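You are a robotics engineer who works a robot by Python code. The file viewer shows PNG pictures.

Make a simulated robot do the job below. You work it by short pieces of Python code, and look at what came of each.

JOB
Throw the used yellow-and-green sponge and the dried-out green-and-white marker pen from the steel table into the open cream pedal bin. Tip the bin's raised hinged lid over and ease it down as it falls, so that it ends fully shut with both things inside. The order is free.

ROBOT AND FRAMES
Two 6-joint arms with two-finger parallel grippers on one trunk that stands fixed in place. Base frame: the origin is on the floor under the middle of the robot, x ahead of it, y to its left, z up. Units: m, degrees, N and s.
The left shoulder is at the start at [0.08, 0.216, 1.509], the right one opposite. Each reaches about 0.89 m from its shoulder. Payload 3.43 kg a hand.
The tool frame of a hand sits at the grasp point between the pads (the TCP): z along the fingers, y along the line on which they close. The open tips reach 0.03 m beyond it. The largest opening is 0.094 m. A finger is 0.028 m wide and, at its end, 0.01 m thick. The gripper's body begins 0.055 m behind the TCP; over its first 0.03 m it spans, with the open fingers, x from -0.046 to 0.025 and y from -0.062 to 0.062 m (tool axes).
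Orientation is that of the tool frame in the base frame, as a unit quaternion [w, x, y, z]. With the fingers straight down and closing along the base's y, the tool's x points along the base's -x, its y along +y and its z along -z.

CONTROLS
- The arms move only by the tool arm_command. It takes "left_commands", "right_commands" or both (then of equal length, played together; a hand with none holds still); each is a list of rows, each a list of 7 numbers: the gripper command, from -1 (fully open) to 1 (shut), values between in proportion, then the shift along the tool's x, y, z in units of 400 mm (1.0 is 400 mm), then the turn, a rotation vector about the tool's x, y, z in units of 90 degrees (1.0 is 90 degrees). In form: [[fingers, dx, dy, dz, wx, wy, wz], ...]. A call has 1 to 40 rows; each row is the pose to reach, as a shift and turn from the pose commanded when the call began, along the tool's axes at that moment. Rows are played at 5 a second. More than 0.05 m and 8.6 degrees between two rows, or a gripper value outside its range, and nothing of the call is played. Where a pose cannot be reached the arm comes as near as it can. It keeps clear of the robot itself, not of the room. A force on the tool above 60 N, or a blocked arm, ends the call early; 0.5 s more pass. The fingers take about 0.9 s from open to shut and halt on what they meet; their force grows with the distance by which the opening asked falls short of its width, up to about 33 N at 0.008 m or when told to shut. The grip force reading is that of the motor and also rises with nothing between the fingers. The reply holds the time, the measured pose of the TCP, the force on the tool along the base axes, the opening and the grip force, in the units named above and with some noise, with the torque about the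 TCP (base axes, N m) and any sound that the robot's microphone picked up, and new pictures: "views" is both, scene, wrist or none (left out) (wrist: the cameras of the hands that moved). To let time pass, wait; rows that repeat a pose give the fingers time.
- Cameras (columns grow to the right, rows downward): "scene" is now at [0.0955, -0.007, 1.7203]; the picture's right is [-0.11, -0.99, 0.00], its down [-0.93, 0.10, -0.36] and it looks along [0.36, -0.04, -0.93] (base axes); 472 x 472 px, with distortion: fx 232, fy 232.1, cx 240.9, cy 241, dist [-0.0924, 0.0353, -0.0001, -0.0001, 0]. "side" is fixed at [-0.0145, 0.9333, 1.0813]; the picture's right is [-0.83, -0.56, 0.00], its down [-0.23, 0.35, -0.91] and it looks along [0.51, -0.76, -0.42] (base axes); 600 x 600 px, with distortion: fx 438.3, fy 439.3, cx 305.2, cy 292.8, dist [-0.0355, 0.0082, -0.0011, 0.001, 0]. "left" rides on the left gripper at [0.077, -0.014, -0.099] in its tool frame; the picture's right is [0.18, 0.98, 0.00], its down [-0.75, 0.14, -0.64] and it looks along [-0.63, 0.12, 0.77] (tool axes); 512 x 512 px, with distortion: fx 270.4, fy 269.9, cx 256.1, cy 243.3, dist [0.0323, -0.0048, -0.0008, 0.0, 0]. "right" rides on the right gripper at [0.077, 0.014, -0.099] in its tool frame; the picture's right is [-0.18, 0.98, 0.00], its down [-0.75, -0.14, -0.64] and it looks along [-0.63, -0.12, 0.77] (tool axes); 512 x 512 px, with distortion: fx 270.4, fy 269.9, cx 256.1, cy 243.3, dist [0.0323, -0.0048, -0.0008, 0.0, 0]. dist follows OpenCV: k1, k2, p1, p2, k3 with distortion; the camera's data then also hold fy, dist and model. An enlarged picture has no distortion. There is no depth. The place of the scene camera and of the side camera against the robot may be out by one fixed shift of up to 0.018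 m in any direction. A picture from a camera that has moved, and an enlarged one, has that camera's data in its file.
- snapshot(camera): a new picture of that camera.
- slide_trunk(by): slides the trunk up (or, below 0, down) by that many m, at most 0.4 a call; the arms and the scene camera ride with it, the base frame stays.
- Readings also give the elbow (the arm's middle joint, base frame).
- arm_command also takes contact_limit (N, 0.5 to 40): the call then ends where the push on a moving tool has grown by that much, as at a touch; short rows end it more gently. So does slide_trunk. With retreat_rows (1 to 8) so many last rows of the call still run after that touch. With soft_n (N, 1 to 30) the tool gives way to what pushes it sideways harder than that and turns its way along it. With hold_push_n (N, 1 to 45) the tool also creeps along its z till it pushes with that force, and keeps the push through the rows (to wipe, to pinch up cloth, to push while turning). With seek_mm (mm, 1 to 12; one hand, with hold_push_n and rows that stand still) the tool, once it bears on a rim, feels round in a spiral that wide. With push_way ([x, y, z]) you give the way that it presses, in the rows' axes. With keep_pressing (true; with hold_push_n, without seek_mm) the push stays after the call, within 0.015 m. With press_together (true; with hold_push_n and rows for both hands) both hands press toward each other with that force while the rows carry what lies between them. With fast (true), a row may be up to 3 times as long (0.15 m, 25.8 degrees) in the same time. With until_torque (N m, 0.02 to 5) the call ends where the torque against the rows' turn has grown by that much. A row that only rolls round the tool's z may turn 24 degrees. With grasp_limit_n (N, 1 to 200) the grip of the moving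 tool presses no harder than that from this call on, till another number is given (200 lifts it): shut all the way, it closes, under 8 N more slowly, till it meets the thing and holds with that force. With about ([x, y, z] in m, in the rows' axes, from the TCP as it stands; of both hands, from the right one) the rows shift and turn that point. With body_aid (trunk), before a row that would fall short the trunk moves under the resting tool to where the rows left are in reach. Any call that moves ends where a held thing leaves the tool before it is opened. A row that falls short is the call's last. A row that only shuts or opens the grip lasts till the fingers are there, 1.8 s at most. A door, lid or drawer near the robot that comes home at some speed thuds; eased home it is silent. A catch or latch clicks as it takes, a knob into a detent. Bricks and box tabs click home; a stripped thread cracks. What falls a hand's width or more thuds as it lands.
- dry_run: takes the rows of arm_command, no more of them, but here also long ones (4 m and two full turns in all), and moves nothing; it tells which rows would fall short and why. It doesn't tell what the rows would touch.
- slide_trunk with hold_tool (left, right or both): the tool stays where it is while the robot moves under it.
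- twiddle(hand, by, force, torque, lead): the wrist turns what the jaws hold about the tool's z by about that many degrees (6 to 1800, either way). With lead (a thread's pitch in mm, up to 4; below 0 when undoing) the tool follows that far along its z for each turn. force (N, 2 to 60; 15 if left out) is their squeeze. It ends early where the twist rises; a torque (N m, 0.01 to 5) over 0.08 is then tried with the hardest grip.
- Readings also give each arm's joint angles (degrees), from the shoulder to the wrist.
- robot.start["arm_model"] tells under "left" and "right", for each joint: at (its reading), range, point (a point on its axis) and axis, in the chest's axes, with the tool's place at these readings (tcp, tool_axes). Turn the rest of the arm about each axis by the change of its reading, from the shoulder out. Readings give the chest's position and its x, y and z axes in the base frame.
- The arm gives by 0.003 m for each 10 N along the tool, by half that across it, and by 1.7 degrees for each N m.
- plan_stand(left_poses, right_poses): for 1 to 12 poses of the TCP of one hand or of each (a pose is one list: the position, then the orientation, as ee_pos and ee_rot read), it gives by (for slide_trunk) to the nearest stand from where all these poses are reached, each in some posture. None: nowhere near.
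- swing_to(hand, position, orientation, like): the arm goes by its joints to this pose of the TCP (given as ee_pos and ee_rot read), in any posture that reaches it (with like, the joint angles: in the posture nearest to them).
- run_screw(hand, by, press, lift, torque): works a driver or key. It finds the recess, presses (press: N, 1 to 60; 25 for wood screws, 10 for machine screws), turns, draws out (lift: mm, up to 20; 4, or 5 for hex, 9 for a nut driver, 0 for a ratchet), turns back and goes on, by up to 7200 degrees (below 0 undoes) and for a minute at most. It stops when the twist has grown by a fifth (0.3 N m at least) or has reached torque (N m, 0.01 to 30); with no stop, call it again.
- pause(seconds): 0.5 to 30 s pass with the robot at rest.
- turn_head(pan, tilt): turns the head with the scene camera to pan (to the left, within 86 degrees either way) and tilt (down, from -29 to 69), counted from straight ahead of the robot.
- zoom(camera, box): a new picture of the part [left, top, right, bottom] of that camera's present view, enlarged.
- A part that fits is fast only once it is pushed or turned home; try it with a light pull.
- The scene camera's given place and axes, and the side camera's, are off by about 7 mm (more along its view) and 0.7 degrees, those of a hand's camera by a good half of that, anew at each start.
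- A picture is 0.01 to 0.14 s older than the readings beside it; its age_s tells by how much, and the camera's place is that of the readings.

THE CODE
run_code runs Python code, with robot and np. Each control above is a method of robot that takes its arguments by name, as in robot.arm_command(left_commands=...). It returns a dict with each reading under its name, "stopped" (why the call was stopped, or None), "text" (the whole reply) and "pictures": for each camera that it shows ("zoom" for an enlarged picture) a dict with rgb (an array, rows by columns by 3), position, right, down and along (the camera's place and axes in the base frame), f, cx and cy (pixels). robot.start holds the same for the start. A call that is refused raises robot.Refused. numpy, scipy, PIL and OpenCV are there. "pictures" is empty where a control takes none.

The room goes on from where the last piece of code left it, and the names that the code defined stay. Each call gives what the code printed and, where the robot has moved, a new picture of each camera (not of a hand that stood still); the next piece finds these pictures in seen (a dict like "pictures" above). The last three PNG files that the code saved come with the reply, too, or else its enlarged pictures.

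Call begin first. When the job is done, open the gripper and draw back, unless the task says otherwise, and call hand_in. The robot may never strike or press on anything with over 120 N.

Request:
begin()

```text
The code runs in /workdir/runs/start0.
t: 0.0
left_ee_pos: [0.5481, 0.3723, 1.0475]
left_ee_rot: [-0.001, 0.0, 1.0, 0.0]
left_contact_force: [0.5, -0.9, -1.1]
left_moment: [-0.02, -0.05, 0.01]
left_gripper_width: 0.0939
left_grasp_force: 0.1
left_joint angles: [18.5, 23.7, 0.0, 84.0, 0.0, -107.7, -18.5]
left_elbow: [0.2517, 0.2703, 1.1942]
right_ee_pos: [0.6296, -0.1062, 1.1401]
right_ee_rot: [0.0, 0.001, 1.0, -0.001]
right_contact_force: [-0.3, -0.3, -0.7]
right_moment: [0.01, -0.02, 0.0]
right_gripper_width: 0.0939
right_grasp_force: 0.0
right_joint angles: [-11.2, 38.6, 0.0, 75.7, 0.0, -114.3, 11.2]
right_elbow: [0.3308, -0.1688, 1.2467]
trunk travel left (down, up): [-0.84, 0.0]
chest position: [-0.0002, -0.0, 1.5087]
chest axes: [[1.0, 0.0004, -0.0003], [-0.0004, 1.0, -0.0001], [0.0003, 0.0001, 1.0]]
head pan, tilt: [-6.3, 68.8]
at 0 s; pictures: scene, right, left, side
```

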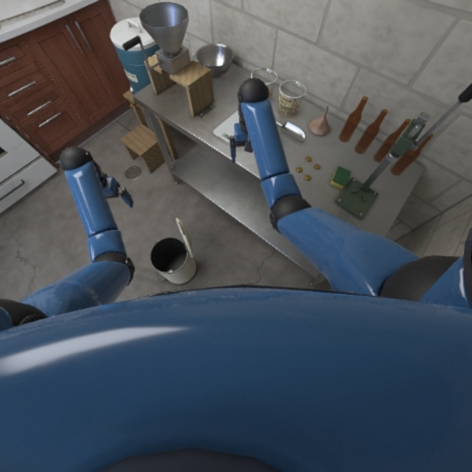

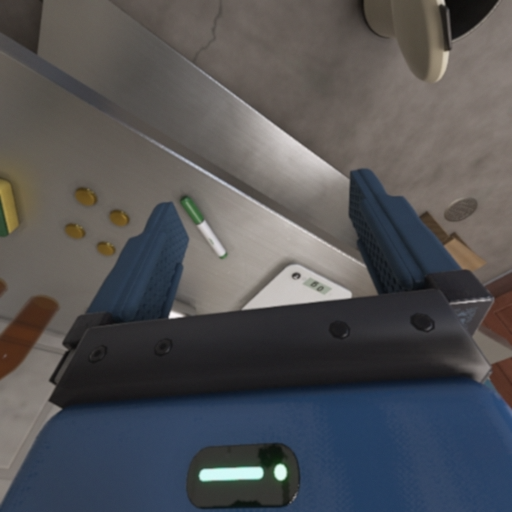

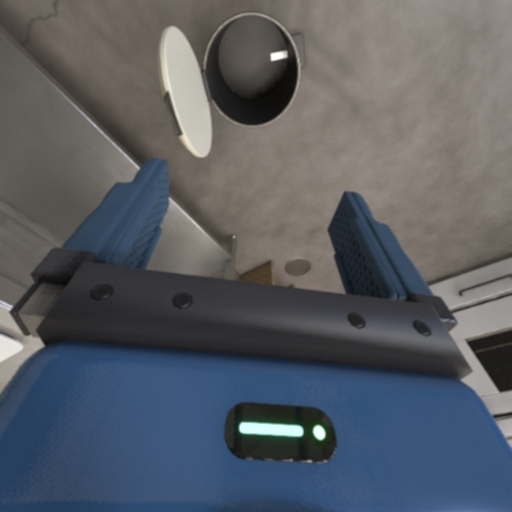

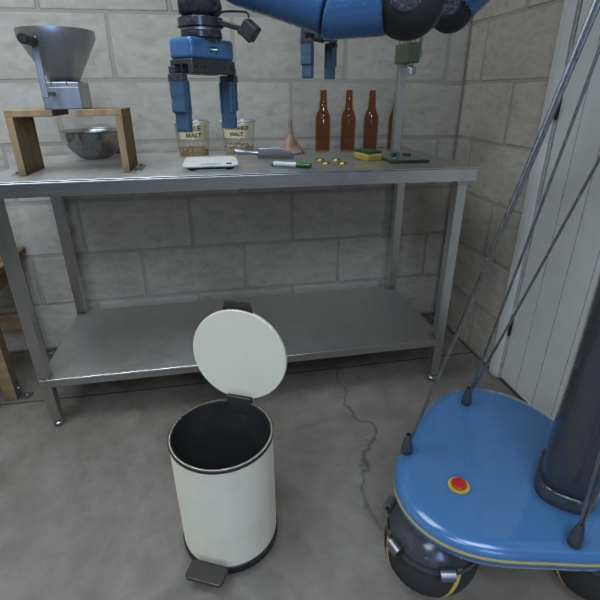

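```python
import json
print({k:(v if k not in('pictures',) else None) for k,v in robot.start.items()})
for c,p in robot.start['pictures'].items():
    print(c,{k:v for k,v in p.items() if k!='rgb'})
z1=robot.zoom(camera='side',box=[230,90,450,210])
z2=robot.zoom(camera='side',box=[120,285,400,600])
z3=robot.zoom(camera='scene',box=[240,90,440,250])
```

```text
{'stopped': None, 'text': 't: 0.0\nleft_ee_pos: [0.5481, 0.3723, 1.0475]\nleft_ee_rot: [-0.001, 0.0, 1.0, 0.0]\nleft_contact_force: [0.5, -0.9, -1.1]\nleft_moment: [-0.02, -0.05, 0.01]\nleft_gripper_width: 0.0939\nleft_grasp_force: 0.1\nleft_joint angles: [18.5, 23.7, 0.0, 84.0, 0.0, -107.7, -18.5]\nleft_elbow: [0.2517, 0.2703, 1.1942]\nright_ee_pos: [0.6296, -0.1062, 1.1401]\nright_ee_rot: [0.0, 0.001, 1.0, -0.001]\nright_contact_force: [-0.3, -0.3, -0.7]\nright_moment: [0.01, -0.02, 0.0]\nright_gripper_width: 0.0939\nright_grasp_force: 0.0\nright_joint angles: [-11.2, 38.6, 0.0, 75.7, 0.0, -114.3, 11.2]\nright_elbow: [0.3308, -0.1688, 1.2467]\ntrunk travel left (down, up): [-0.84, 0.0]\nchest position: [-0.0002, -0.0, 1.5087]\nchest axes: [[1.0, 0.0004, -0.0003], [-0.0004, 1.0, -0.0001], [0.0003, 0.0001, 1.0]]\nhead pan, tilt: [-6.3, 68.8]', 't': 0.0, 'left_ee_pos': [0.5481, 0.3723, 1.0475], 'left_ee_rot': [-0.001, 0.0, 1.0, 0.0], 'left_contact_force': [0.5, -0.9, -1.1], 'left_moment': [-0.02, -0.05, 0.01], 'left_gripper_width': 0.0939, 'left_grasp_force': 0.1, 'left_joint angles': [18.5, 23.7, 0.0, 84.0, 0.0, -107.7, -18.5], 'left_elbow': [0.2517, 0.2703, 1.1942], 'right_ee_pos': [0.6296, -0.1062, 1.1401], 'right_ee_rot': [0.0, 0.001, 1.0, -0.001], 'right_contact_force': [-0.3, -0.3, -0.7], 'right_moment': [0.01, -0.02, 0.0], 'right_gripper_width': 0.0939, 'right_grasp_force': 0.0, 'right_joint angles': [-11.2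, 38.6, 0.0, 75.7, 0.0, -114.3, 11.2], 'right_elbow': [0.3308, -0.1688, 1.2467], 'trunk travel left (down, up)': [-0.84, 0.0], 'chest position': [-0.0002, -0.0, 1.5087], 'chest axes': [[1.0, 0.0004, -0.0003], [-0.0004, 1.0, -0.0001], [0.0003, 0.0001, 1.0]], 'head pan, tilt': [-6.3, 68.8], 'pictures': None, 'arm_model': {'left': {'at': [18.5, 23.72, 0.0, 83.98, 0.0, -107.7, -18.48], 'range': [[-107.0, 107.0], [-66.0, 124.0], [0.0, 0.0], [2.0, 147.0], [-164.0, 164.0], [-115.0, 115.0], [-172.0, 172.0]], 'point': [[0.0795, 0.2155, 0.1021], [0.0796, 0.2155, 0.0002], [0.1211, 0.2294, -0.0993], [0.2501, 0.2726, -0.3166], [0.3525, 0.3069, -0.321], [0.5476, 0.3721, -0.2552], [0.5476, 0.3721, -0.3252]], 'axis': [[-0.0003, -0.0001, 1.0], [0.3173, -0.9483, 0.0], [0.0, 0.0, 0.0], [0.3173, -0.9483, 0.0], [-0.9033, -0.3022, -0.3044], [0.3173, -0.9483, 0.0], [-0.0003, -0.0001, 1.0]], 'slides': [False, False, False, False, False, False, False], 'tcp': [0.5477, 0.3721, -0.4602], 'tool_axes': [[-1.0, -0.0004, -0.0003], [-0.0004, 1.0, 0.0001], [0.0003, 0.0001, -1.0]]}, 'right': {'at': [-11.22, 38.57, 0.0, 75.69, 0.0, -114.26, 11.2], 'range': [[-107.0, 107.0], [-66.0, 124.0], [0.0, 0.0], [2.0, 147.0], [-164.0, 164.0], [-115.0, 115.0], [-172.0, 172.0]], 'point': [[0.0795, -0.2157, 0.1021], [0.0796, -0.2157, 0.0002], [0.1461, -0.2025, -0.0848], [0.3297, -0.1661, -0.26], [0.4355, -0.1451, -0.2519], [0.6285, -0.1068, -0.1631], [0.6286, -0.1068, -0.2331]], 'axis': [[0.0003, 0.0001, -1.0], [0.1947, -0.9809, 0.0], [0.0, 0.0, 0.0], [0.1947, -0.9809, 0.0], [0.8941, 0.1774, 0.4112], [0.1946, -0.9809, 0.0], [0.0003, 0.0, -1.0]], 'slides': [False, False, False, False, False, False, False], 'tcp': [0.6286, -0.1068, -0.3681], 'tool_axes': [[-1.0, -0.0003, -0.0003], [-0.0003, 1.0, 0.0], [0.0003, 0.0, -1.0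]]}}}
scene {'position': array([ 0.0955, -0.007 ,  1.7203]), 'right': array([-1.089e-01, -9.941e-01,  1.000e-04]), 'down': array([-0.9266,  0.1015, -0.3621]), 'along': array([ 0.3599, -0.0395, -0.9321]), 'f': 232.0, 'cx': 240.9, 'cy': 241.0, 'fy': 232.1, 'dist': array([-0.0924,  0.0353, -0.0001, -0.0001,  0.    ]), 'model': 'radial', 'age_s': 0.037}
right {'position': array([ 0.5511, -0.0924,  1.2395]), 'right': array([ 1.824e-01,  9.832e-01, -1.000e-04]), 'down': array([ 0.7544, -0.1398,  0.6413]), 'along': array([ 0.6306, -0.117 , -0.7673]), 'f': 270.4, 'cx': 256.1, 'cy': 243.3, 'fy': 269.9, 'dist': array([ 0.0323, -0.0048, -0.0008,  0.    ,  0.    ]), 'model': 'radial', 'age_s': 0.023}
left {'position': array([0.4714, 0.3577, 1.1473]), 'right': array([-1.851e-01,  9.828e-01, -9.000e-04]), 'down': array([0.7535, 0.1425, 0.6419]), 'along': array([ 0.6309,  0.1181, -0.7668]), 'f': 270.4, 'cx': 256.1, 'cy': 243.3, 'fy': 269.9, 'dist': array([ 0.0323, -0.0048, -0.0008,  0.    ,  0.    ]), 'model': 'radial', 'age_s': 0.022}
side {'position': array([-0.0145,  0.9333,  1.0813]), 'right': array([-0.8316, -0.5554,  0.    ]), 'down': array([-0.2309,  0.3458, -0.9094]), 'along': array([ 0.5051, -0.7563, -0.4158]), 'f': 438.3, 'cx': 305.2, 'cy': 292.8, 'fy': 439.3, 'dist': array([-0.0355,  0.0082, -0.0011,  0.001 ,  0.    ]), 'model': 'radial', 'age_s': 0.033}
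at 0 s; pictures: 002_zoom.png, 003_zoom.png, 004_zoom.png
```

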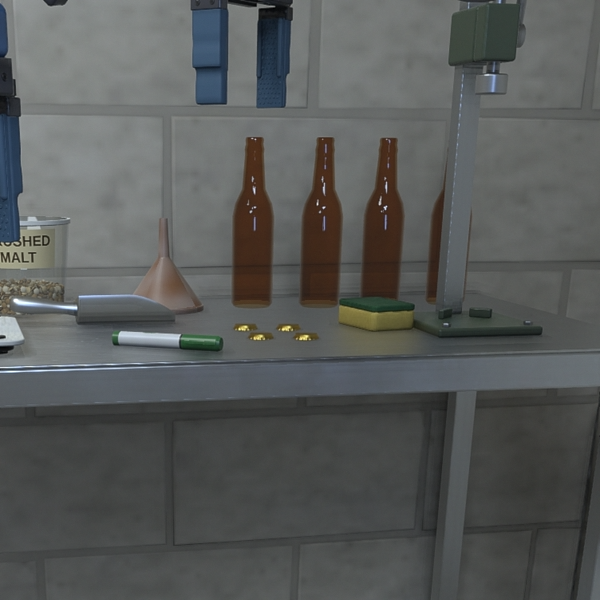

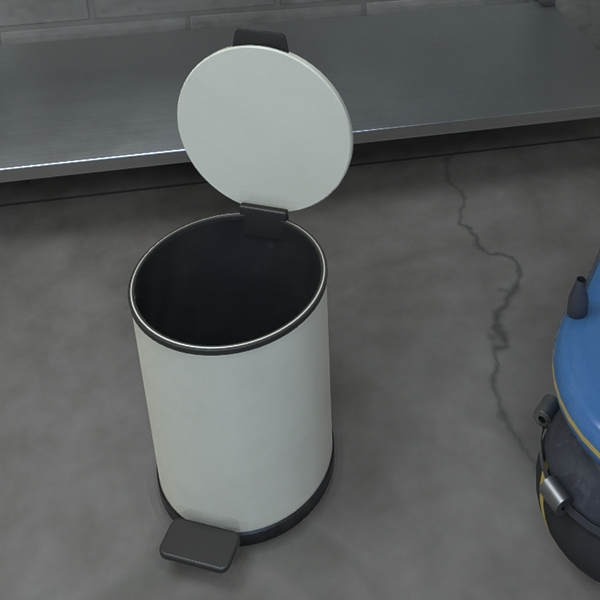

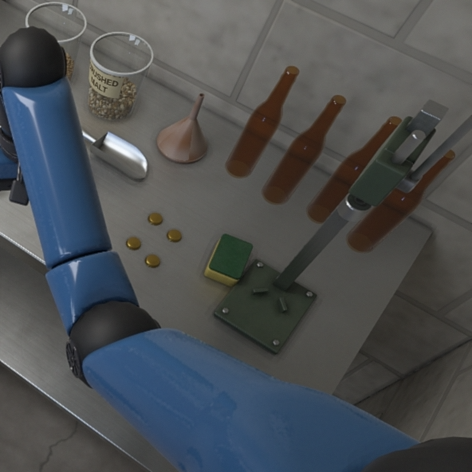

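```python
import cv2
from scipy.spatial.transform import Rotation as Rot
from PIL import Image
def ray(p,u,v):
    K=np.array([[p['f'],0,p['cx']],[0,p.get('fy',p['f']),p['cy']],[0,0,1.]])
    d=np.array(p.get('dist',np.zeros(5)),float) if p.get('dist') is not None else np.zeros(5)
    x=cv2.undistortPointsIter(np.array([[[u,v]]],float),K,d,None,None,(cv2.TERM_CRITERIA_COUNT|cv2.TERM_CRITERIA_EPS,100,1e-9))[0,0]
    r=x[0]*np.array(p['right'])+x[1]*np.array(p['down'])+np.array(p['along'])
    return np.array(p['position']),r/np.linalg.norm(r)
def onz(p,u,v,z):
    o,r=ray(p,u,v); return o+r*(z-o[2])/r[2]
def tri(*obs):
    A=np.zeros((3,3));b=np.zeros(3);rs=[]
    for p,u,v in obs:
        o,r=ray(p,u,v);M=np.eye(3)-np.outer(r,r);A+=M;b+=M@o;rs.append((o,M))
    X=np.linalg.solve(A,b)
    return X.round(4),[round(float(np.linalg.norm(M@(X-o))),4) for o,M in rs]
def proj(p,X):
    X=np.atleast_2d(X)-np.array(p['position'])
    c=np.stack([X@p['right'],X@p['down'],X@p['along']],1)
    K=np.array([[p['f'],0,p['cx']],[0,p.get('fy',p['f']),p['cy']],[0,0,1.]])
    d=np.array(p.get('dist',np.zeros(5)),float) if p.get('dist') is not None else np.zeros(5)
    return cv2.projectPoints(c,np.zeros(3),np.zeros(3),K,d)[0][:,0]
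S=robot.start['pictures']
Z1=z1['pictures']['zoom'];Z2=z2['pictures']['zoom'];Z3=z3['pictures']['zoom']
print({k:v for k,v in Z1.items() if k!='rgb'})
print('marker green end',tri((Z1,222,343),(S['right'],184,198)))
print('marker other end',tri((Z1,113,338),(S['right'],224,256)))
print('caps',tri((Z1,245,327),(Z3,155,218),(S['right'],106,248)))
print('caps',tri((Z1,261,337),(Z3,133,243),(S['right'],119,217)))
print('caps',tri((Z1,306,337),(Z3,152,261),(S['right'],86,197)))
print('sponge top',tri((Z1,377,303),(Z3,231,256)))
print('lid tab',tri((Z2,261,33),(S['left'],172,115),(S['right'],446,27)))
print('bin hinge',tri((Z2,263,211),(S['left'],206,85)))
print('pedal',tri((Z2,199,545),(S['left'],297,50)))
print('bin mouth',tri((Z2,228,281),(S['left'],252,69),(S['scene'],168,254)))
z4=robot.zoom(camera='left',box=[150,0,330,180])
z5=robot.zoom(camera='scene',box=[130,205,220,295])
z6=robot.zoom(camera='scene',box=[330,60,472,230])
```

```text
{'position': array([-0.0145,  0.9333,  1.0813]), 'right': array([-0.8316, -0.5554,  0.    ]), 'down': array([-0.2309,  0.3458, -0.9094]), 'along': array([ 0.5051, -0.7563, -0.4158]), 'f': 1185.1, 'cx': 205.2, 'cy': 687.5, 'age_s': 0.033}
marker green end (array([ 0.7429, -0.2392,  0.8756]), [0.0022, 0.0022])
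marker other end (array([ 0.8764, -0.2107,  0.8726]), [0.0039, 0.0039])
caps (array([ 0.8116, -0.4067,  0.8687]), [0.0063, 0.0102, 0.0076])
caps (array([ 0.7545, -0.3505,  0.8677]), [0.0054, 0.0103, 0.0086])
caps (array([ 0.7091, -0.3802,  0.8677]), [0.0048, 0.0121, 0.0099])
sponge top (array([ 0.6792, -0.5155,  0.8946]), [0.0075, 0.0075])
lid tab (array([0.6378, 0.2349, 0.6214]), [0.0077, 0.0023, 0.0054])
bin hinge (array([0.6337, 0.262 , 0.3615]), [0.0061, 0.0061])
pedal (array([0.5433, 0.5118, 0.0423]), [0.0079, 0.0079])
bin mouth (array([0.5801, 0.3837, 0.3625]), [0.0094, 0.0185, 0.0103])
at 0 s; pictures: 005_zoom.png, 006_zoom.png, 007_zoom.png
```

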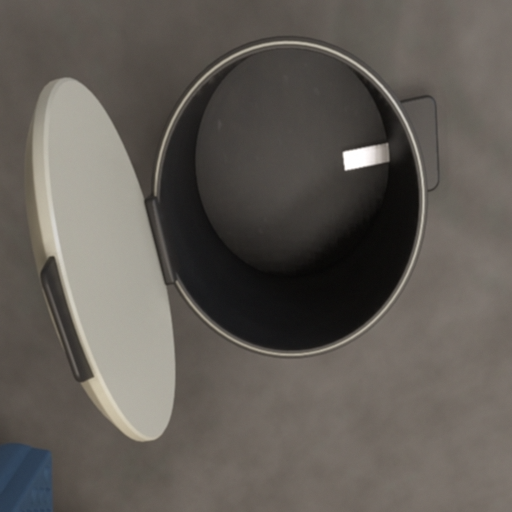

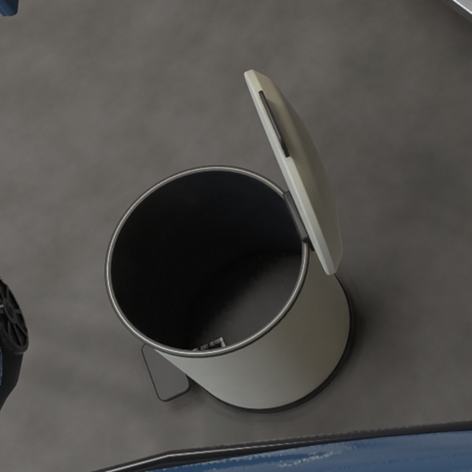

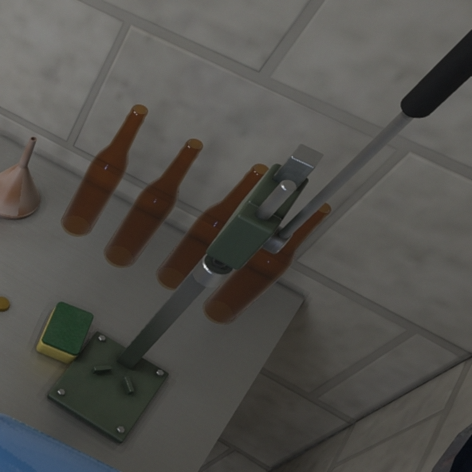

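```python
Z4=z4['pictures']['zoom'];Z5=z5['pictures']['zoom'];Z6=z6['pictures']['zoom']
zt=0.865
for uv in [(0,35),(130,112),(300,222),(352,255)]: print('edge right cam',onz(S['right'],*uv,zt).round(3))
for uv in [(134,96),(200,138),(260,178),(425,167)]: print('edge scene',onz(S['scene'],*uv,zt).round(3))
for uv in [(0,183),(240,175),(478,168)]: print('edge side',onz(S['side'],*uv,zt).round(3))
for uv in [(258,259),(317,293),(277,353),(214,313),(283,283)]: print('capper base',onz(Z3,*uv,zt+0.012).round(3))
for uv in [(222,233),(253,243),(239,279),(208,267)]: print('sponge',onz(Z3,*uv,0.895).round(3))
print('capper bell',tri((Z1,490,83),(Z6,212,268)))
def Rq(q): return Rot.from_quat([q[1],q[2],q[3],q[0]])
def qR(R):
    q=R.as_quat(); return [float(q[3]),float(q[0]),float(q[1]),float(q[2])]
last=robot.start
G={'left':-1.,'right':-1.}
def upd(r):
    global last
    last=r; return r
def pose(h): return np.array(last[h+'_ee_pos']),Rq(last[h+'_ee_rot'])
def brief(r=None,hs=('left','right')):
    r=r or last
    print('t',r['t'],'stopped',r['stopped'],'chest z',r['chest position'][2])
    for h in hs:
        R=Rq(r[h+'_ee_rot']).as_matrix()
        print(h,r[h+'_ee_pos'],'z',R[:,2].round(3),'y',R[:,1].round(3),'F',r[h+'_contact_force'],'M',r[h+'_moment'],'w',r[h+'_gripper_width'],'g',r[h+'_grasp_force'],'q',r[h+'_joint angles'],'el',r[h+'_elbow'])
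    for l in r['text'].split('\n'):
        if not l.startswith(('t:','left_','right_','trunk travel','chest','head pan')): print('  >>',l)
def ori(yaw,tilt,roll=0):
    # fingers down, leaned by tilt toward heading yaw; roll about the tool z
    return Rot.from_euler('z',yaw,degrees=True)*Rot.from_euler('y',-tilt,degrees=True)*Rq([0,0,1,0])*Rot.from_euler('z',roll,degrees=True)
def rows_for(h,poses,g=None):
    p0,R0=pose(h); g=G[h] if g is None else g
    return [[float(g)]+list(map(float,R0.inv().apply(np.array(p)-p0)/0.4))+list(map(float,(R0.inv()*R).as_rotvec(degrees=True)/90)) for p,R in poses]
def line(p0,R0,p,R,step=0.03,astep=6):
    rv=(R0.inv()*R).as_rotvec(); p=np.array(p,float)
    n=max(1,int(np.ceil(max(np.linalg.norm(p-p0)/step,np.degrees(np.linalg.norm(rv))/astep))))
    return [(p0+(p-p0)*i/n,R0*Rot.from_rotvec(rv*i/n)) for i in range(1,n+1)]
def move(h,p,R=None,g=None,step=0.03,astep=6,dry=False,**kw):
    p0,R0=pose(h); R=R0 if R is None else R
    rows=rows_for(h,line(p0,R0,p,R,step,astep),g)
    if dry: return robot.dry_run(**{h+'_commands':rows})['text']
    if g is not None: G[h]=g
    return upd(robot.arm_command(**{h+'_commands':rows},**kw))
def grip(h,g,n=3,**kw):
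    G[h]=g
    return upd(robot.arm_command(**{h+'_commands':[[g,0,0,0,0,0,0]]*n},**kw))
def P(p,R): return list(map(float,p))+qR(R)
for t in (10,15,20,25,30):
    print(t,robot.plan_stand(right_poses=[P([0.80,-0.227,0.885],ori(12,t)),P([0.78,-0.227,0.98],ori(12,t))])['text'])
```

```text
edge right cam [ 0.522 -0.367  0.865]
edge right cam [ 0.616 -0.267  0.865]
edge right cam [ 0.826 -0.068  0.865]
edge right cam [0.92  0.021 0.865]
edge scene [1.349 0.453 0.865]
edge scene [0.985 0.097 0.865]
edge scene [ 0.716 -0.161  0.865]
edge scene [ 0.708 -0.963  0.865]
edge side [1.336 0.407 0.865]
edge side [ 0.858 -0.034  0.865]
edge side [ 0.32  -0.558  0.865]
capper base [ 0.67  -0.578  0.877]
capper base [ 0.582 -0.668  0.877]
capper base [ 0.465 -0.553  0.877]
capper base [ 0.56  -0.46   0.877]
capper base [ 0.611 -0.61   0.877]
sponge [ 0.726 -0.513  0.895]
sponge [ 0.696 -0.567  0.895]
sponge [ 0.617 -0.517  0.895]
sponge [ 0.651 -0.466  0.895]
capper bell (array([ 0.5697, -0.5568,  1.1459]), [0.007, 0.007])
10 by: None
15 by: None
20 by: None
25 by: -0.4
30 by: -0.4
at 0 s; pictures: scene, side
```

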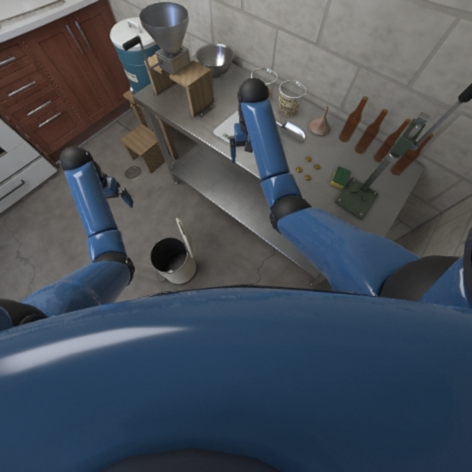

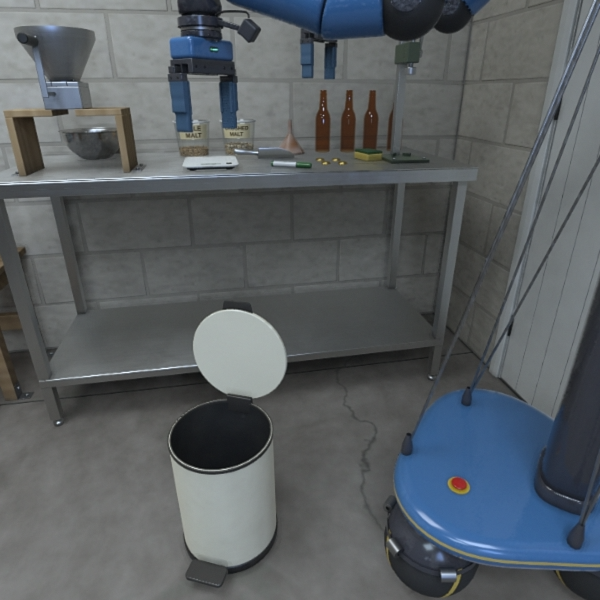

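```python
r=upd(robot.turn_head(pan=-40,tilt=45)); H1=r['pictures']['scene']
z=robot.zoom(camera='scene',box=[130,80,400,350]); H1z=z['pictures']['zoom']
z=robot.zoom(camera='side',box=[320,0,500,180]); Sz=z['pictures']['zoom']
brief()
```

```text
t 1.4 stopped None chest z 1.5087
left [0.5485, 0.3724, 1.047] z [-0.002  0.    -1.   ] y [0. 1. 0.] F [-1.0, -0.6, 0.5] M [-0.05, 0.0, 0.01] w 0.0939 g 0.1 q [18.5, 23.8, 0.0, 83.8, 0.0, -107.6, -18.5] el [0.2512, 0.2727, 1.1932]
right [0.6298, -0.1064, 1.1397] z [-0.    -0.002 -1.   ] y [ 0.002  1.    -0.002] F [-0.4, 0.8, 1.2] M [0.0, 0.03, -0.01] w 0.0939 g 0.0 q [-11.2, 38.6, 0.0, 75.6, 0.0, -114.2, 11.2] el [0.3308, -0.1688, 1.2467]
at 1 s; pictures: scene, side, 015_zoom.png, 016_zoom.png
```

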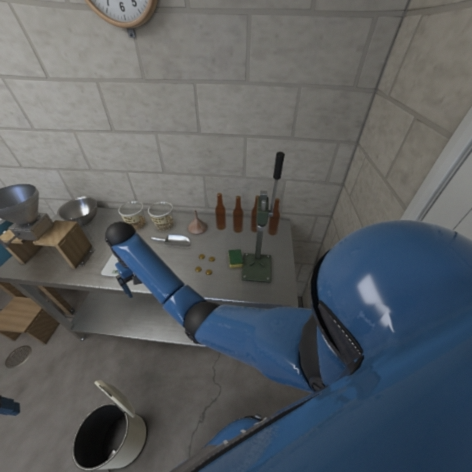

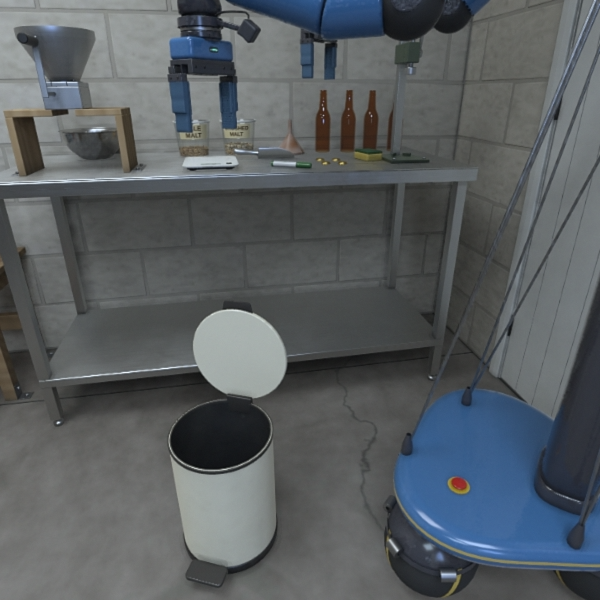

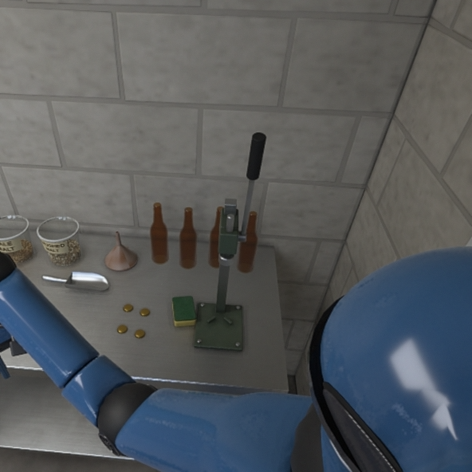

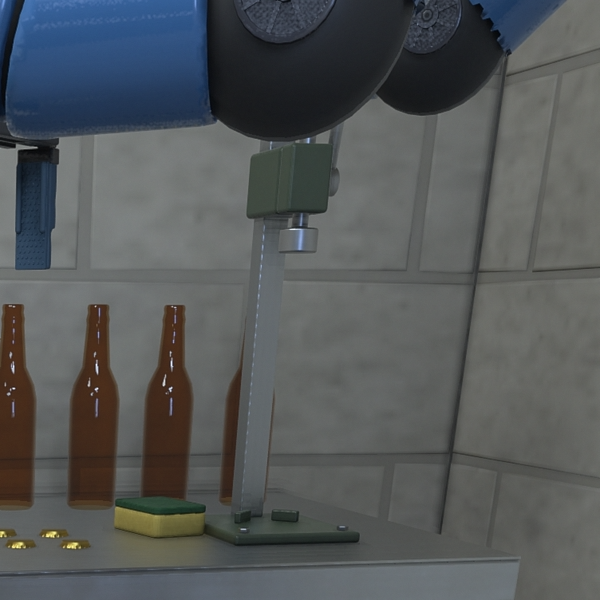

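```python
print(move('right',[0.60,-0.36,1.08],ori(-30,5),dry=True))
r=move('right',[0.60,-0.36,1.08],ori(-30,5),views='wrist'); brief(hs=['right']); V1=r['pictures']['right']
```

```text
every row is in reach
t 3.7 stopped None chest z 1.5087
right [0.6022, -0.3611, 1.0783] z [ 0.073 -0.044 -0.996] y [ 0.497  0.868 -0.002] F [0.0, -0.3, -0.6] M [0.01, 0.02, 0.02] w 0.0939 g 0.1 q [15.0, 29.9, 0.0, 79.6, -1.4, -104.8, 14.4] el [0.2815, -0.2716, 1.2138]
  >> right joints allow a turn about the tool's z of: [150.0, -180.0]
at 4 s; pictures: scene, right, side
```

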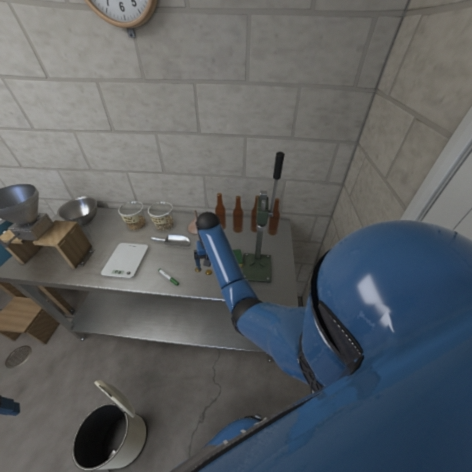

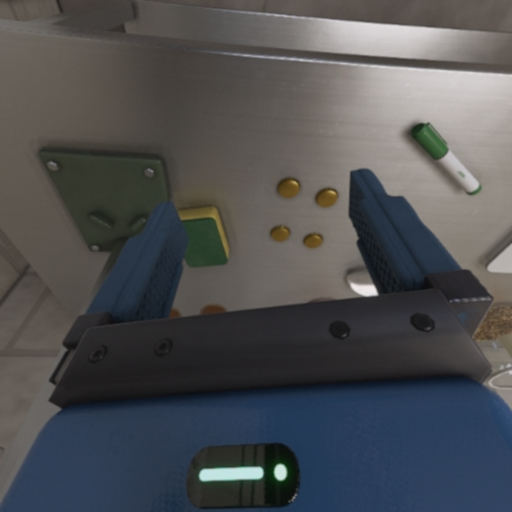

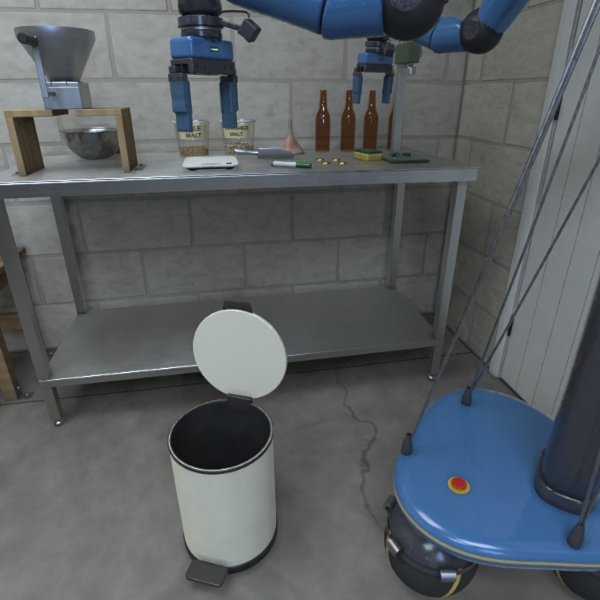

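```python
V1z=robot.zoom(camera='right',box=[20,110,250,340])['pictures']['zoom']
V1m=robot.zoom(camera='right',box=[385,100,505,220])['pictures']['zoom']
tgt=([0.635,-0.44,0.99],ori(-45,10))
t=move('right',*tgt,dry=True);print(t)
if 'every row' in t:
    r=move('right',*tgt,views='wrist',step=0.02); brief(hs=['right']); V2=r['pictures']['right']
    V2z=robot.zoom(camera='right',box=[110,70,350,310])['pictures']['zoom']
```

```text
every row is in reach
t 5.6 stopped None chest z 1.5087
right [0.6333, -0.4381, 0.9921] z [ 0.127 -0.124 -0.984] y [0.708 0.706 0.003] F [-0.1, -0.7, 0.2] M [0.0, 0.0, -0.02] w 0.0939 g 0.0 q [20.6, 36.6, 0.0, 51.9, -4.1, -79.2, 25.1] el [0.3091, -0.3027, 1.2426]
  >> right joints allow a turn about the tool's z of: [140.0, -190.0]
at 6 s; pictures: scene, right, side, 021_zoom.png, 022_zoom.png, 025_zoom.png
```

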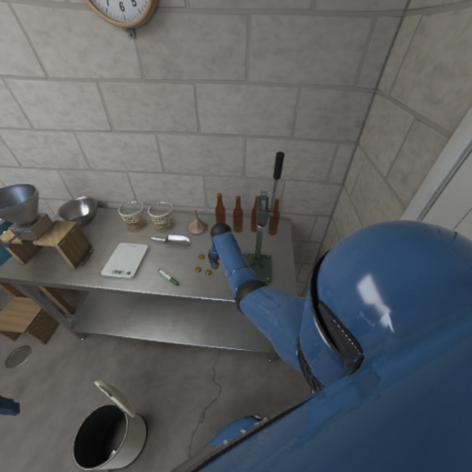

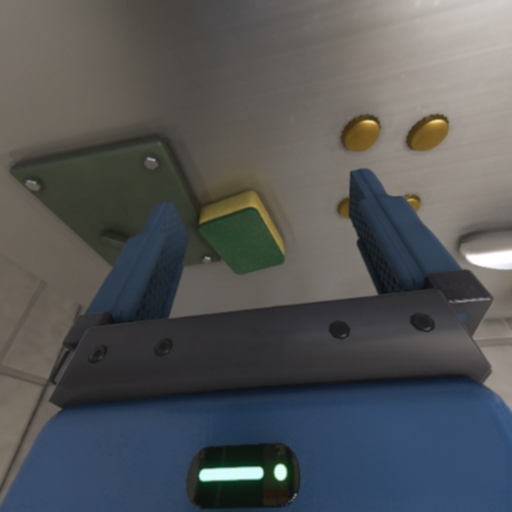

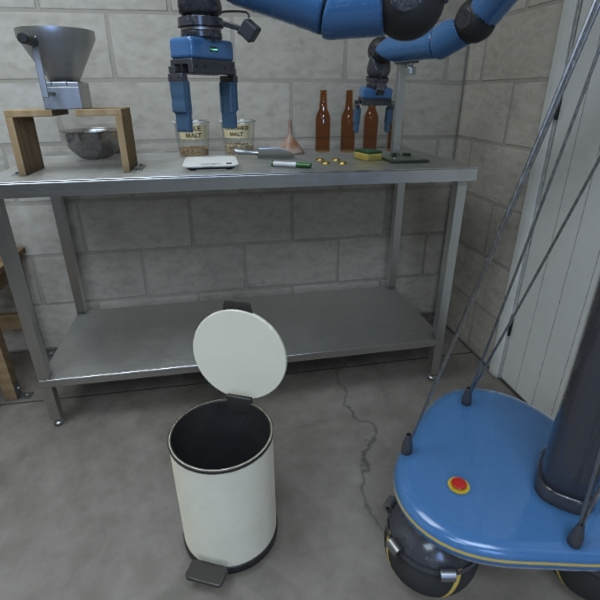

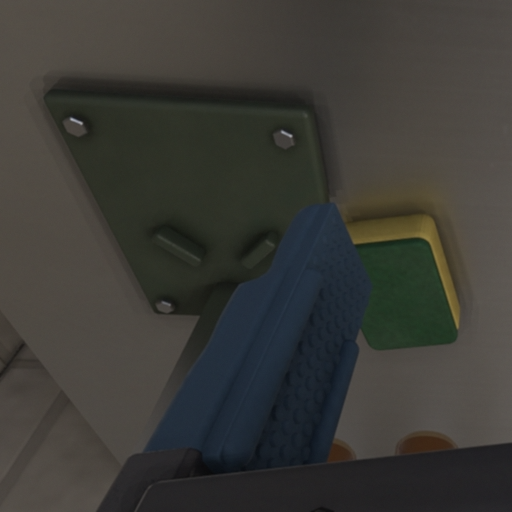

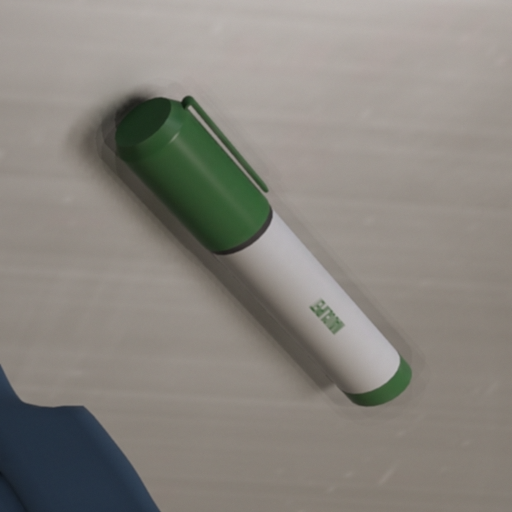

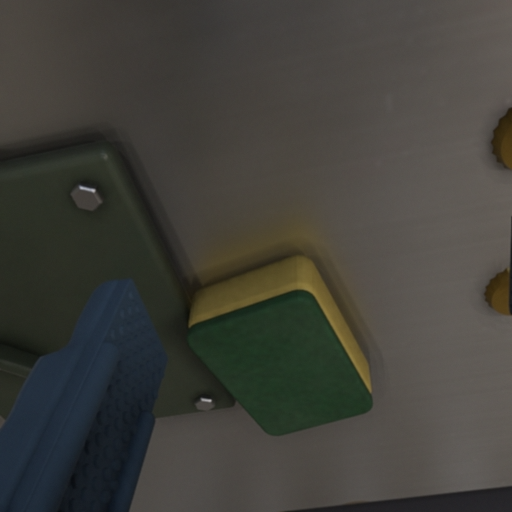

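```python
print('bolt near',tri((V1z,284,139),(V2z,87,197)))
print('bolt near2',tri((V1z,76,126),(V2,33,185)))
print('sponge NL top',tri((V1z,428,239),(V2z,308,290)))
print('sponge FL top',tri((V1z,459,341),(V2z,375,408)))
print('sponge FR top',tri((V1z,373,351),(V2z,270,437)))
print('sponge NL bottom',tri((V1z,431,215),(V2z,306,256)))
print('cap',tri((V1,288,187),(V2,361,133),(S['right'],86,197)))
print('cap',tri((V1,327,197),(V2,428,133),(S['right'],119,217)))
print('marker near',tri((V1m,142,122),(S['right'],184,199)))
print('marker far',tri((V1m,385,388),(S['right'],223,255)))
for zz in (0.895,0.9,0.905):
    print(zz,[onz(V2z,*uv,zz).round(4)[:2] for uv in [(308,290),(375,408),(270,437),(184,330)]])
print([onz(V2z,*uv,0.88).round(4)[:2] for uv in [(108,148),(236,404),(0,168)]])
```

```text
bolt near (array([ 0.5858, -0.5193,  0.8681]), [0.0003, 0.0003])
bolt near2 (array([ 0.5074, -0.5952,  0.8715]), [0.0005, 0.0005])
sponge NL top (array([ 0.6661, -0.481 ,  0.9125]), [0.0002, 0.0002])
sponge FL top (array([ 0.7484, -0.5395,  0.8995]), [0.0001, 0.0001])
sponge FR top (array([ 0.72  , -0.5972,  0.8943]), [0.0, 0.0])
sponge NL bottom (array([ 0.6504, -0.4602,  0.9245]), [0.0004, 0.0004])
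cap (array([ 0.724 , -0.4031,  0.8552]), [0.0014, 0.0024, 0.0019])
cap (array([ 0.7696, -0.3707,  0.8583]), [0.0012, 0.0031, 0.004])
marker near (array([ 0.7514, -0.247 ,  0.8617]), [0.0014, 0.0014])
marker far (array([ 0.8795, -0.2173,  0.8666]), [0.0041, 0.0041])
0.895 [array([ 0.6756, -0.4937]), array([ 0.7527, -0.5439]), array([ 0.7195, -0.5963]), array([ 0.6424, -0.5429])]
0.9 [array([ 0.6729, -0.49  ]), array([ 0.7479, -0.5388]), array([ 0.7156, -0.5898]), array([ 0.6406, -0.5379])]
0.905 [array([ 0.6703, -0.4864]), array([ 0.7431, -0.5338]), array([ 0.7117, -0.5833]), array([ 0.6388, -0.5329])]
[array([ 0.5852, -0.4868]), array([ 0.6975, -0.5971]), array([ 0.5554, -0.5157])]
at 6 s; pictures: none, as the robot has not moved
```

```python
from scipy.optimize import least_squares
AM=robot.start['arm_model']
def fk(h,q,cz):
    m=AM[h]; R=Rot.identity(); t=np.zeros(3); pts=[]
    for i in range(7):
        p=np.array(m['point'][i]); a=np.array(m['axis'][i])
        pts.append(R.apply(p)+t)
        if np.linalg.norm(a)<0.5: continue
        Ri=Rot.from_rotvec(a/np.linalg.norm(a)*np.radians(q[i]-m['at'][i]))
        t=R.apply(p-Ri.apply(p))+t; R=R*Ri
    o=np.array([0,0,cz])
    return R.apply(m['tcp'])+t+o, R*Rot.from_matrix(np.array(m['tool_axes']).T), np.array(pts)+o
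IDX=[0,1,3,4,5,6]
def ik(h,p,R,cz,q0=None):
    m=AM[h]; q0=np.array(last[h+'_joint angles'] if q0 is None else q0,float)
    lo=np.array([m['range'][i][0] for i in IDX]);hi=np.array([m['range'][i][1] for i in IDX])
    def full(x):
        q=np.zeros(7);q[IDX]=x;return q
    def f(x):
        pp,RR,_=fk(h,full(x),cz); return np.r_[(pp-p)*5,(R.inv()*RR).as_rotvec()]
    s=least_squares(f,np.clip(q0[IDX],lo+.1,hi-.1),bounds=(lo,hi),x_scale=50)
    q=full(s.x); return q.round(1),round(float(np.linalg.norm(s.fun)),4),fk(h,q,cz)[2][[3,5]].round(3)
print(fk('right',last['right_joint angles'],1.5087)[0],last['right_ee_pos'])
def lean(yaw,tilt,side):
    # side>0: wrist leans to the left of the heading
    return Rot.from_euler('z',yaw,degrees=True)*Rot.from_euler('x',-side,degrees=True)*ori(0,tilt)
for cz in (1.31,1.26,1.21,1.16):
    print(cz)
    print(' now',ik('right',*pose('right'),cz))
    print(' sponge',ik('right',[0.698,-0.544,0.897],lean(-34,22,8),cz))
    print(' marker',ik('right',[0.80,-0.235,0.883],ori(13,28),cz))
for cz in (0.9,0.8,0.7):
  for tl in (40,55,70):
    print(cz,tl,ik('right',[0.58,0.38,0.45],ori(50,tl),cz,[-50,50,0,40,0,-40,0]))
```

```text
[ 0.63201847 -0.43867349  0.99315137] [0.6333, -0.4381, 0.9921]
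1.31
 now (array([  20.5,   42. ,    0. ,   78.2,   -4.4, -110.8,   22.7]), 0.0, array([[ 0.333, -0.31 ,  1.066],
       [ 0.607, -0.413,  1.194]]))
 sponge (array([ 24.8,  52.3,   0. ,  38.4, -11.5, -70.3,   9.5]), 0.0, array([[ 0.36 , -0.346,  1.118],
       [ 0.649, -0.479,  1.085]]))
 marker (array([  3.7,  53.8,   0. ,  31.6,   9.1, -58.8, -19.6]), 0.0, array([[ 0.393, -0.236,  1.126],
       [ 0.706, -0.257,  1.064]]))
1.26
 now (array([  20.4,   45.4,    0. ,   80.6,   -4.7, -115. ,   22.2]), 0.0414, array([[ 0.346, -0.315,  1.032],
       [ 0.607, -0.412,  1.189]]))
 sponge (array([ 24.8,  52. ,   0. ,  48. , -11. , -79.4,   7.7]), 0.0, array([[ 0.359, -0.345,  1.066],
       [ 0.649, -0.479,  1.085]]))
 marker (array([  3.7,  52. ,   0. ,  44.3,   8.3, -69.5, -17.8]), 0.0, array([[ 0.387, -0.236,  1.066],
       [ 0.706, -0.257,  1.064]]))
1.21
 now (array([  20.3,   48.5,    0. ,   81.8,   -5.2, -115. ,   21.7]), 0.1569, array([[ 0.357, -0.319,  0.998],
       [ 0.607, -0.411,  1.175]]))
 sponge (array([ 24.8,  53.6,   0. ,  54. , -10.8, -86.8,   6.2]), 0.0, array([[ 0.364, -0.347,  1.025],
       [ 0.649, -0.479,  1.085]]))
 marker (array([  3.7,  52.8,   0. ,  51.6,   8. , -77.5, -16.6]), 0.0, array([[ 0.39 , -0.236,  1.021],
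       [ 0.706, -0.257,  1.064]]))
1.16
 now (array([  20.2,   52.5,    0. ,   81.7,   -5.9, -115. ,   21.2]), 0.262, array([[ 0.371, -0.323,  0.969],
       [ 0.608, -0.41 ,  1.164]]))
 sponge (array([ 24.8,  56.3,   0. ,  57.6, -10.8, -93. ,   5. ]), 0.0, array([[ 0.372, -0.351,  0.99 ],
       [ 0.649, -0.479,  1.085]]))
 marker (array([  3.7,  55.1,   0. ,  56.1,   7.8, -84.3, -15.7]), 0.0, array([[ 0.397, -0.236,  0.983],
       [ 0.706, -0.257,  1.064]]))
0.9 40 (array([-50. ,  59.1,   0. ,  12.5,   0.1, -29.1,  -0.1]), 0.1181, array([[0.292, 0.037, 0.746],
       [0.478, 0.259, 0.611]]))
0.9 55 (array([-50. ,  55.5,   0. ,  12.5,   0.2, -12.6,  -0.2]), 0.0539, array([[0.285, 0.029, 0.725],
       [0.466, 0.244, 0.572]]))
0.9 70 (array([-50. ,  51.4,   0. ,  12.5,  -0.4,   5.3,   0.4]), 0.068, array([[0.277, 0.019, 0.703],
       [0.45 , 0.225, 0.53 ]]))
0.8 40 (array([-50. ,  58.5,   0. ,  31.7,   0. , -50.2,  -0.1]), 0.0, array([[0.291, 0.036, 0.643],
       [0.495, 0.279, 0.607]]))
0.8 55 (array([-50. ,  47.1,   0. ,  47.2,   0.1, -39.3,  -0.1]), 0.0, array([[0.267, 0.007, 0.581],
       [0.472, 0.251, 0.568]]))
0.8 70 (array([-50. ,  41.4,   0. ,  49.4,   0.1, -20.8,  -0.1]), 0.0, array([[ 0.252, -0.011,  0.553],
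       [ 0.456,  0.232,  0.52 ]]))
0.7 40 (array([-50. ,  59.7,   0. ,  47.2,   0. , -67. ,  -0. ]), 0.0, array([[0.293, 0.038, 0.55 ],
       [0.495, 0.279, 0.607]]))
0.7 55 (array([-50. ,  49.4,   0. ,  60.8,   0.1, -55.2,  -0. ]), 0.0, array([[0.272, 0.013, 0.492],
       [0.472, 0.251, 0.568]]))
0.7 70 (array([-50. ,  42.4,   0. ,  65.5,   0.1, -37.9,  -0.1]), 0.0, array([[ 0.254, -0.008,  0.458],
       [ 0.456,  0.232,  0.52 ]]))
at 6 s; pictures: none, as the robot has not moved
```

```python
r=move('right',[0.67,-0.42,0.98],lean(-50,25,8),step=0.02); brief(hs=['right'])
r=upd(robot.slide_trunk(by=-0.26,hold_tool='right')); brief()
V3=robot.snapshot(camera='right')['pictures']['right']
L1=robot.snapshot(camera='left')['pictures']['left']
V3z=robot.zoom(camera='right',box=[110,70,350,310])['pictures']['zoom']
```

```text
t 6.6 stopped None chest z 1.5087
right [0.6705, -0.4194, 0.9791] z [ 0.176 -0.399 -0.9  ] y [ 0.757  0.64  -0.135] F [-0.5, 0.2, 0.3] M [-0.02, 0.0, 0.0] w 0.0939 g 0.1 q [12.5, 39.8, 0.0, 40.6, -22.7, -66.1, 42.4] el [0.3316, -0.2715, 1.2533]
  >> right joints allow a turn about the tool's z of: [130.0, -210.0]
t 10.9 stopped None chest z 1.2515
left [0.5487, 0.372, 0.7885] z [-0.002  0.    -1.   ] y [0. 1. 0.] F [1.0, 0.2, 0.0] M [0.0, 0.0, 0.0] w 0.0939 g 0.1 q [18.4, 23.7, 0.0, 83.8, 0.0, -107.4, -18.4] el [0.2506, 0.2707, 0.9317]
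right [0.6699, -0.4198, 0.9789] z [ 0.176 -0.399 -0.9  ] y [ 0.757  0.64  -0.135] F [0.9, 0.3, -1.2] M [0.0, 0.0, 0.0] w 0.0939 g 0.1 q [12.5, 45.0, 0.0, 78.5, -21.5, -106.3, 26.4] el [0.3567, -0.2804, 1.021]
at 11 s; pictures: scene, right, left, side, 031_zoom.png
```

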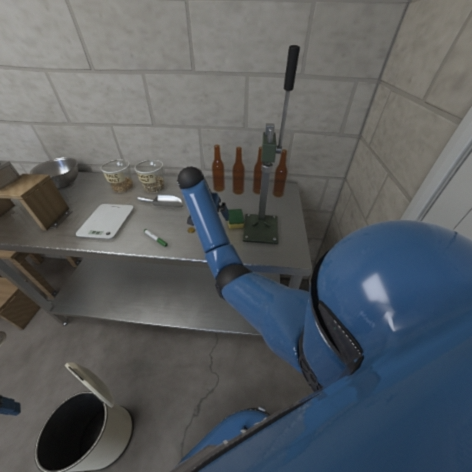

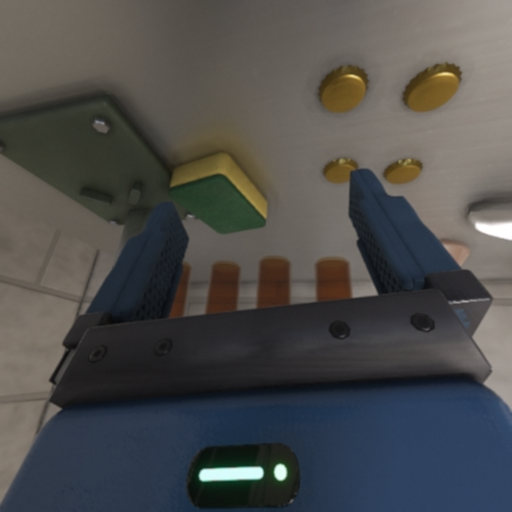

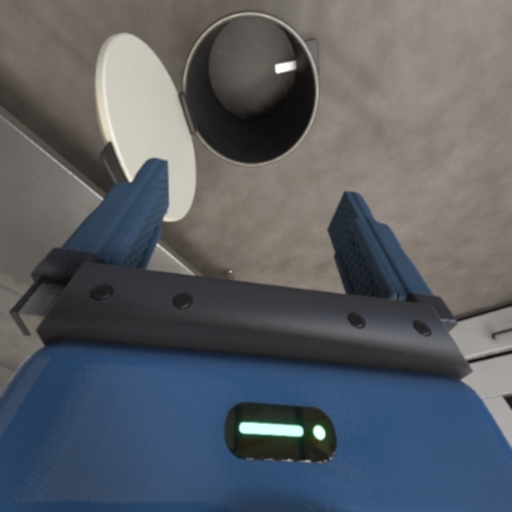

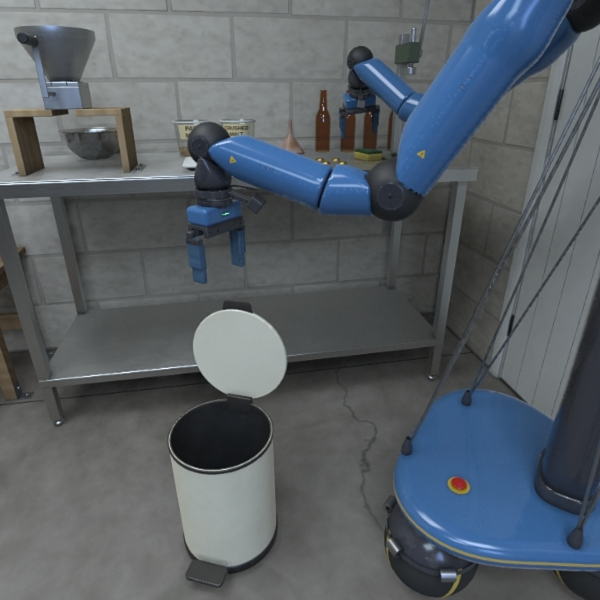

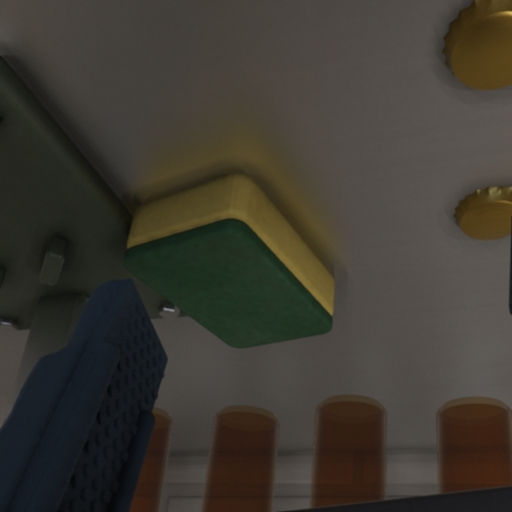

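```python
print('bolt near',tri((V1z,284,139),(V2z,87,197),(V3,101,125)))
print('bolt far',tri((V2z,204,404),(V3z,168,311)))
print('NL top',tri((V2z,308,291),(V3z,238,221)))
print('FL top',tri((V1z,459,341),(V2z,375,408),(V3z,336,330)))
print('FR top',tri((V1z,373,351),(V2z,270,437),(V3z,237,350)))
print('NR top',tri((V2z,184,334),(V3z,118,260)))
print('NL bottom',tri((V2z,306,255),(V3z,242,172)))
print('cap',tri((V1,288,187),(V2,361,133),(V3,343,90)))
print('cap',tri((V1,327,197),(V2,428,133),(V3,432,88)))
print('cap',tri((V1,313,240),(V3,403,171)))
print('post foot', onz(V3z,65,295,0.868), onz(V1z,222,285,0.868))
L1z=robot.zoom(camera='left',box=[80,0,340,260])['pictures']['zoom']
```

```text
bolt near (array([ 0.5845, -0.5122,  0.8777]), [0.0005, 0.001, 0.0006])
bolt far (array([ 0.6827, -0.6088,  0.8774]), [0.0009, 0.0009])
NL top (array([ 0.6772, -0.4964,  0.8913]), [0.0007, 0.0007])
FL top (array([ 0.7533, -0.5447,  0.8937]), [0.0004, 0.0005, 0.0002])
FR top (array([ 0.7214, -0.5991,  0.8928]), [0.0004, 0.0002, 0.0005])
NR top (array([ 0.6427, -0.5439,  0.896 ]), [0.0004, 0.0004])
NL bottom (array([ 0.676 , -0.4953,  0.8685]), [0.0012, 0.0012])
cap (array([ 0.7167, -0.4002,  0.8684]), [0.0012, 0.0011, 0.0004])
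cap (array([ 0.7645, -0.3705,  0.8668]), [0.0005, 0.0011, 0.0007])
cap (array([ 0.8236, -0.4288,  0.8648]), [0.0001, 0.0001])
post foot [ 0.63060645 -0.64285615  0.868     ] [ 0.62335465 -0.64778036  0.868     ]
at 11 s; pictures: 033_zoom.png
```

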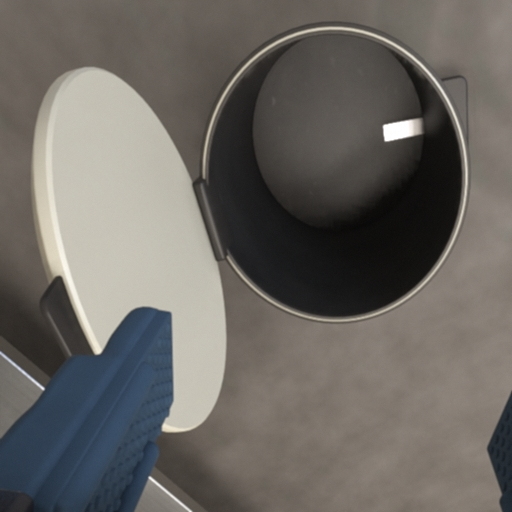

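```python
def gw(w): return float(1-2*w/0.094)
Rs=lean(-33.5,18,6); zs=Rs.apply([0,0,1])
lat=np.array([0.552,0.834,0]); alo=np.array([0.834,-0.552,0])
tip=np.array([0.6987,-0.546,0.878])+0.002*lat-0.003*alo
ps=tip-0.03*zs
print(ps,ik('right',ps,Rs,1.2515))
hov=ps-0.05*zs
print(move('right',hov,Rs,dry=True))
r=move('right',hov,Rs,g=gw(0.086),step=0.015,astep=3,views='wrist'); brief(hs=['right']); V4=r['pictures']['right']
V4z=robot.zoom(camera='right',box=[130,80,410,360])['pictures']['zoom']
robot.zoom(camera='side',box=[310,30,460,180])
robot.zoom(camera='scene',box=[180,110,320,250]);
```

```text
[ 0.69121754 -0.5350723   0.9063754 ] (array([ 25.1,  53.1,   0. ,  50.1,  -8.3, -86.1,   6.7]), 0.0, array([[ 0.362, -0.348,  1.064],
       [ 0.65 , -0.483,  1.1  ]]))
every row is in reach
t 13.0 stopped None chest z 1.2515
right [0.6807, -0.5216, 0.9539] z [ 0.199 -0.254 -0.947] y [ 0.552  0.827 -0.106] F [-0.9, 0.2, -0.5] M [0.01, 0.0, 0.0] w 0.0856 g 0.1 q [24.5, 52.1, 0.0, 61.1, -8.5, -96.3, 6.0] el [0.3634, -0.3445, 1.057]
  >> right joints allow a turn about the tool's z of: [160.0, -170.0]
at 13 s; pictures: scene, right, side, 036_zoom.png, 037_zoom.png, 038_zoom.png
```

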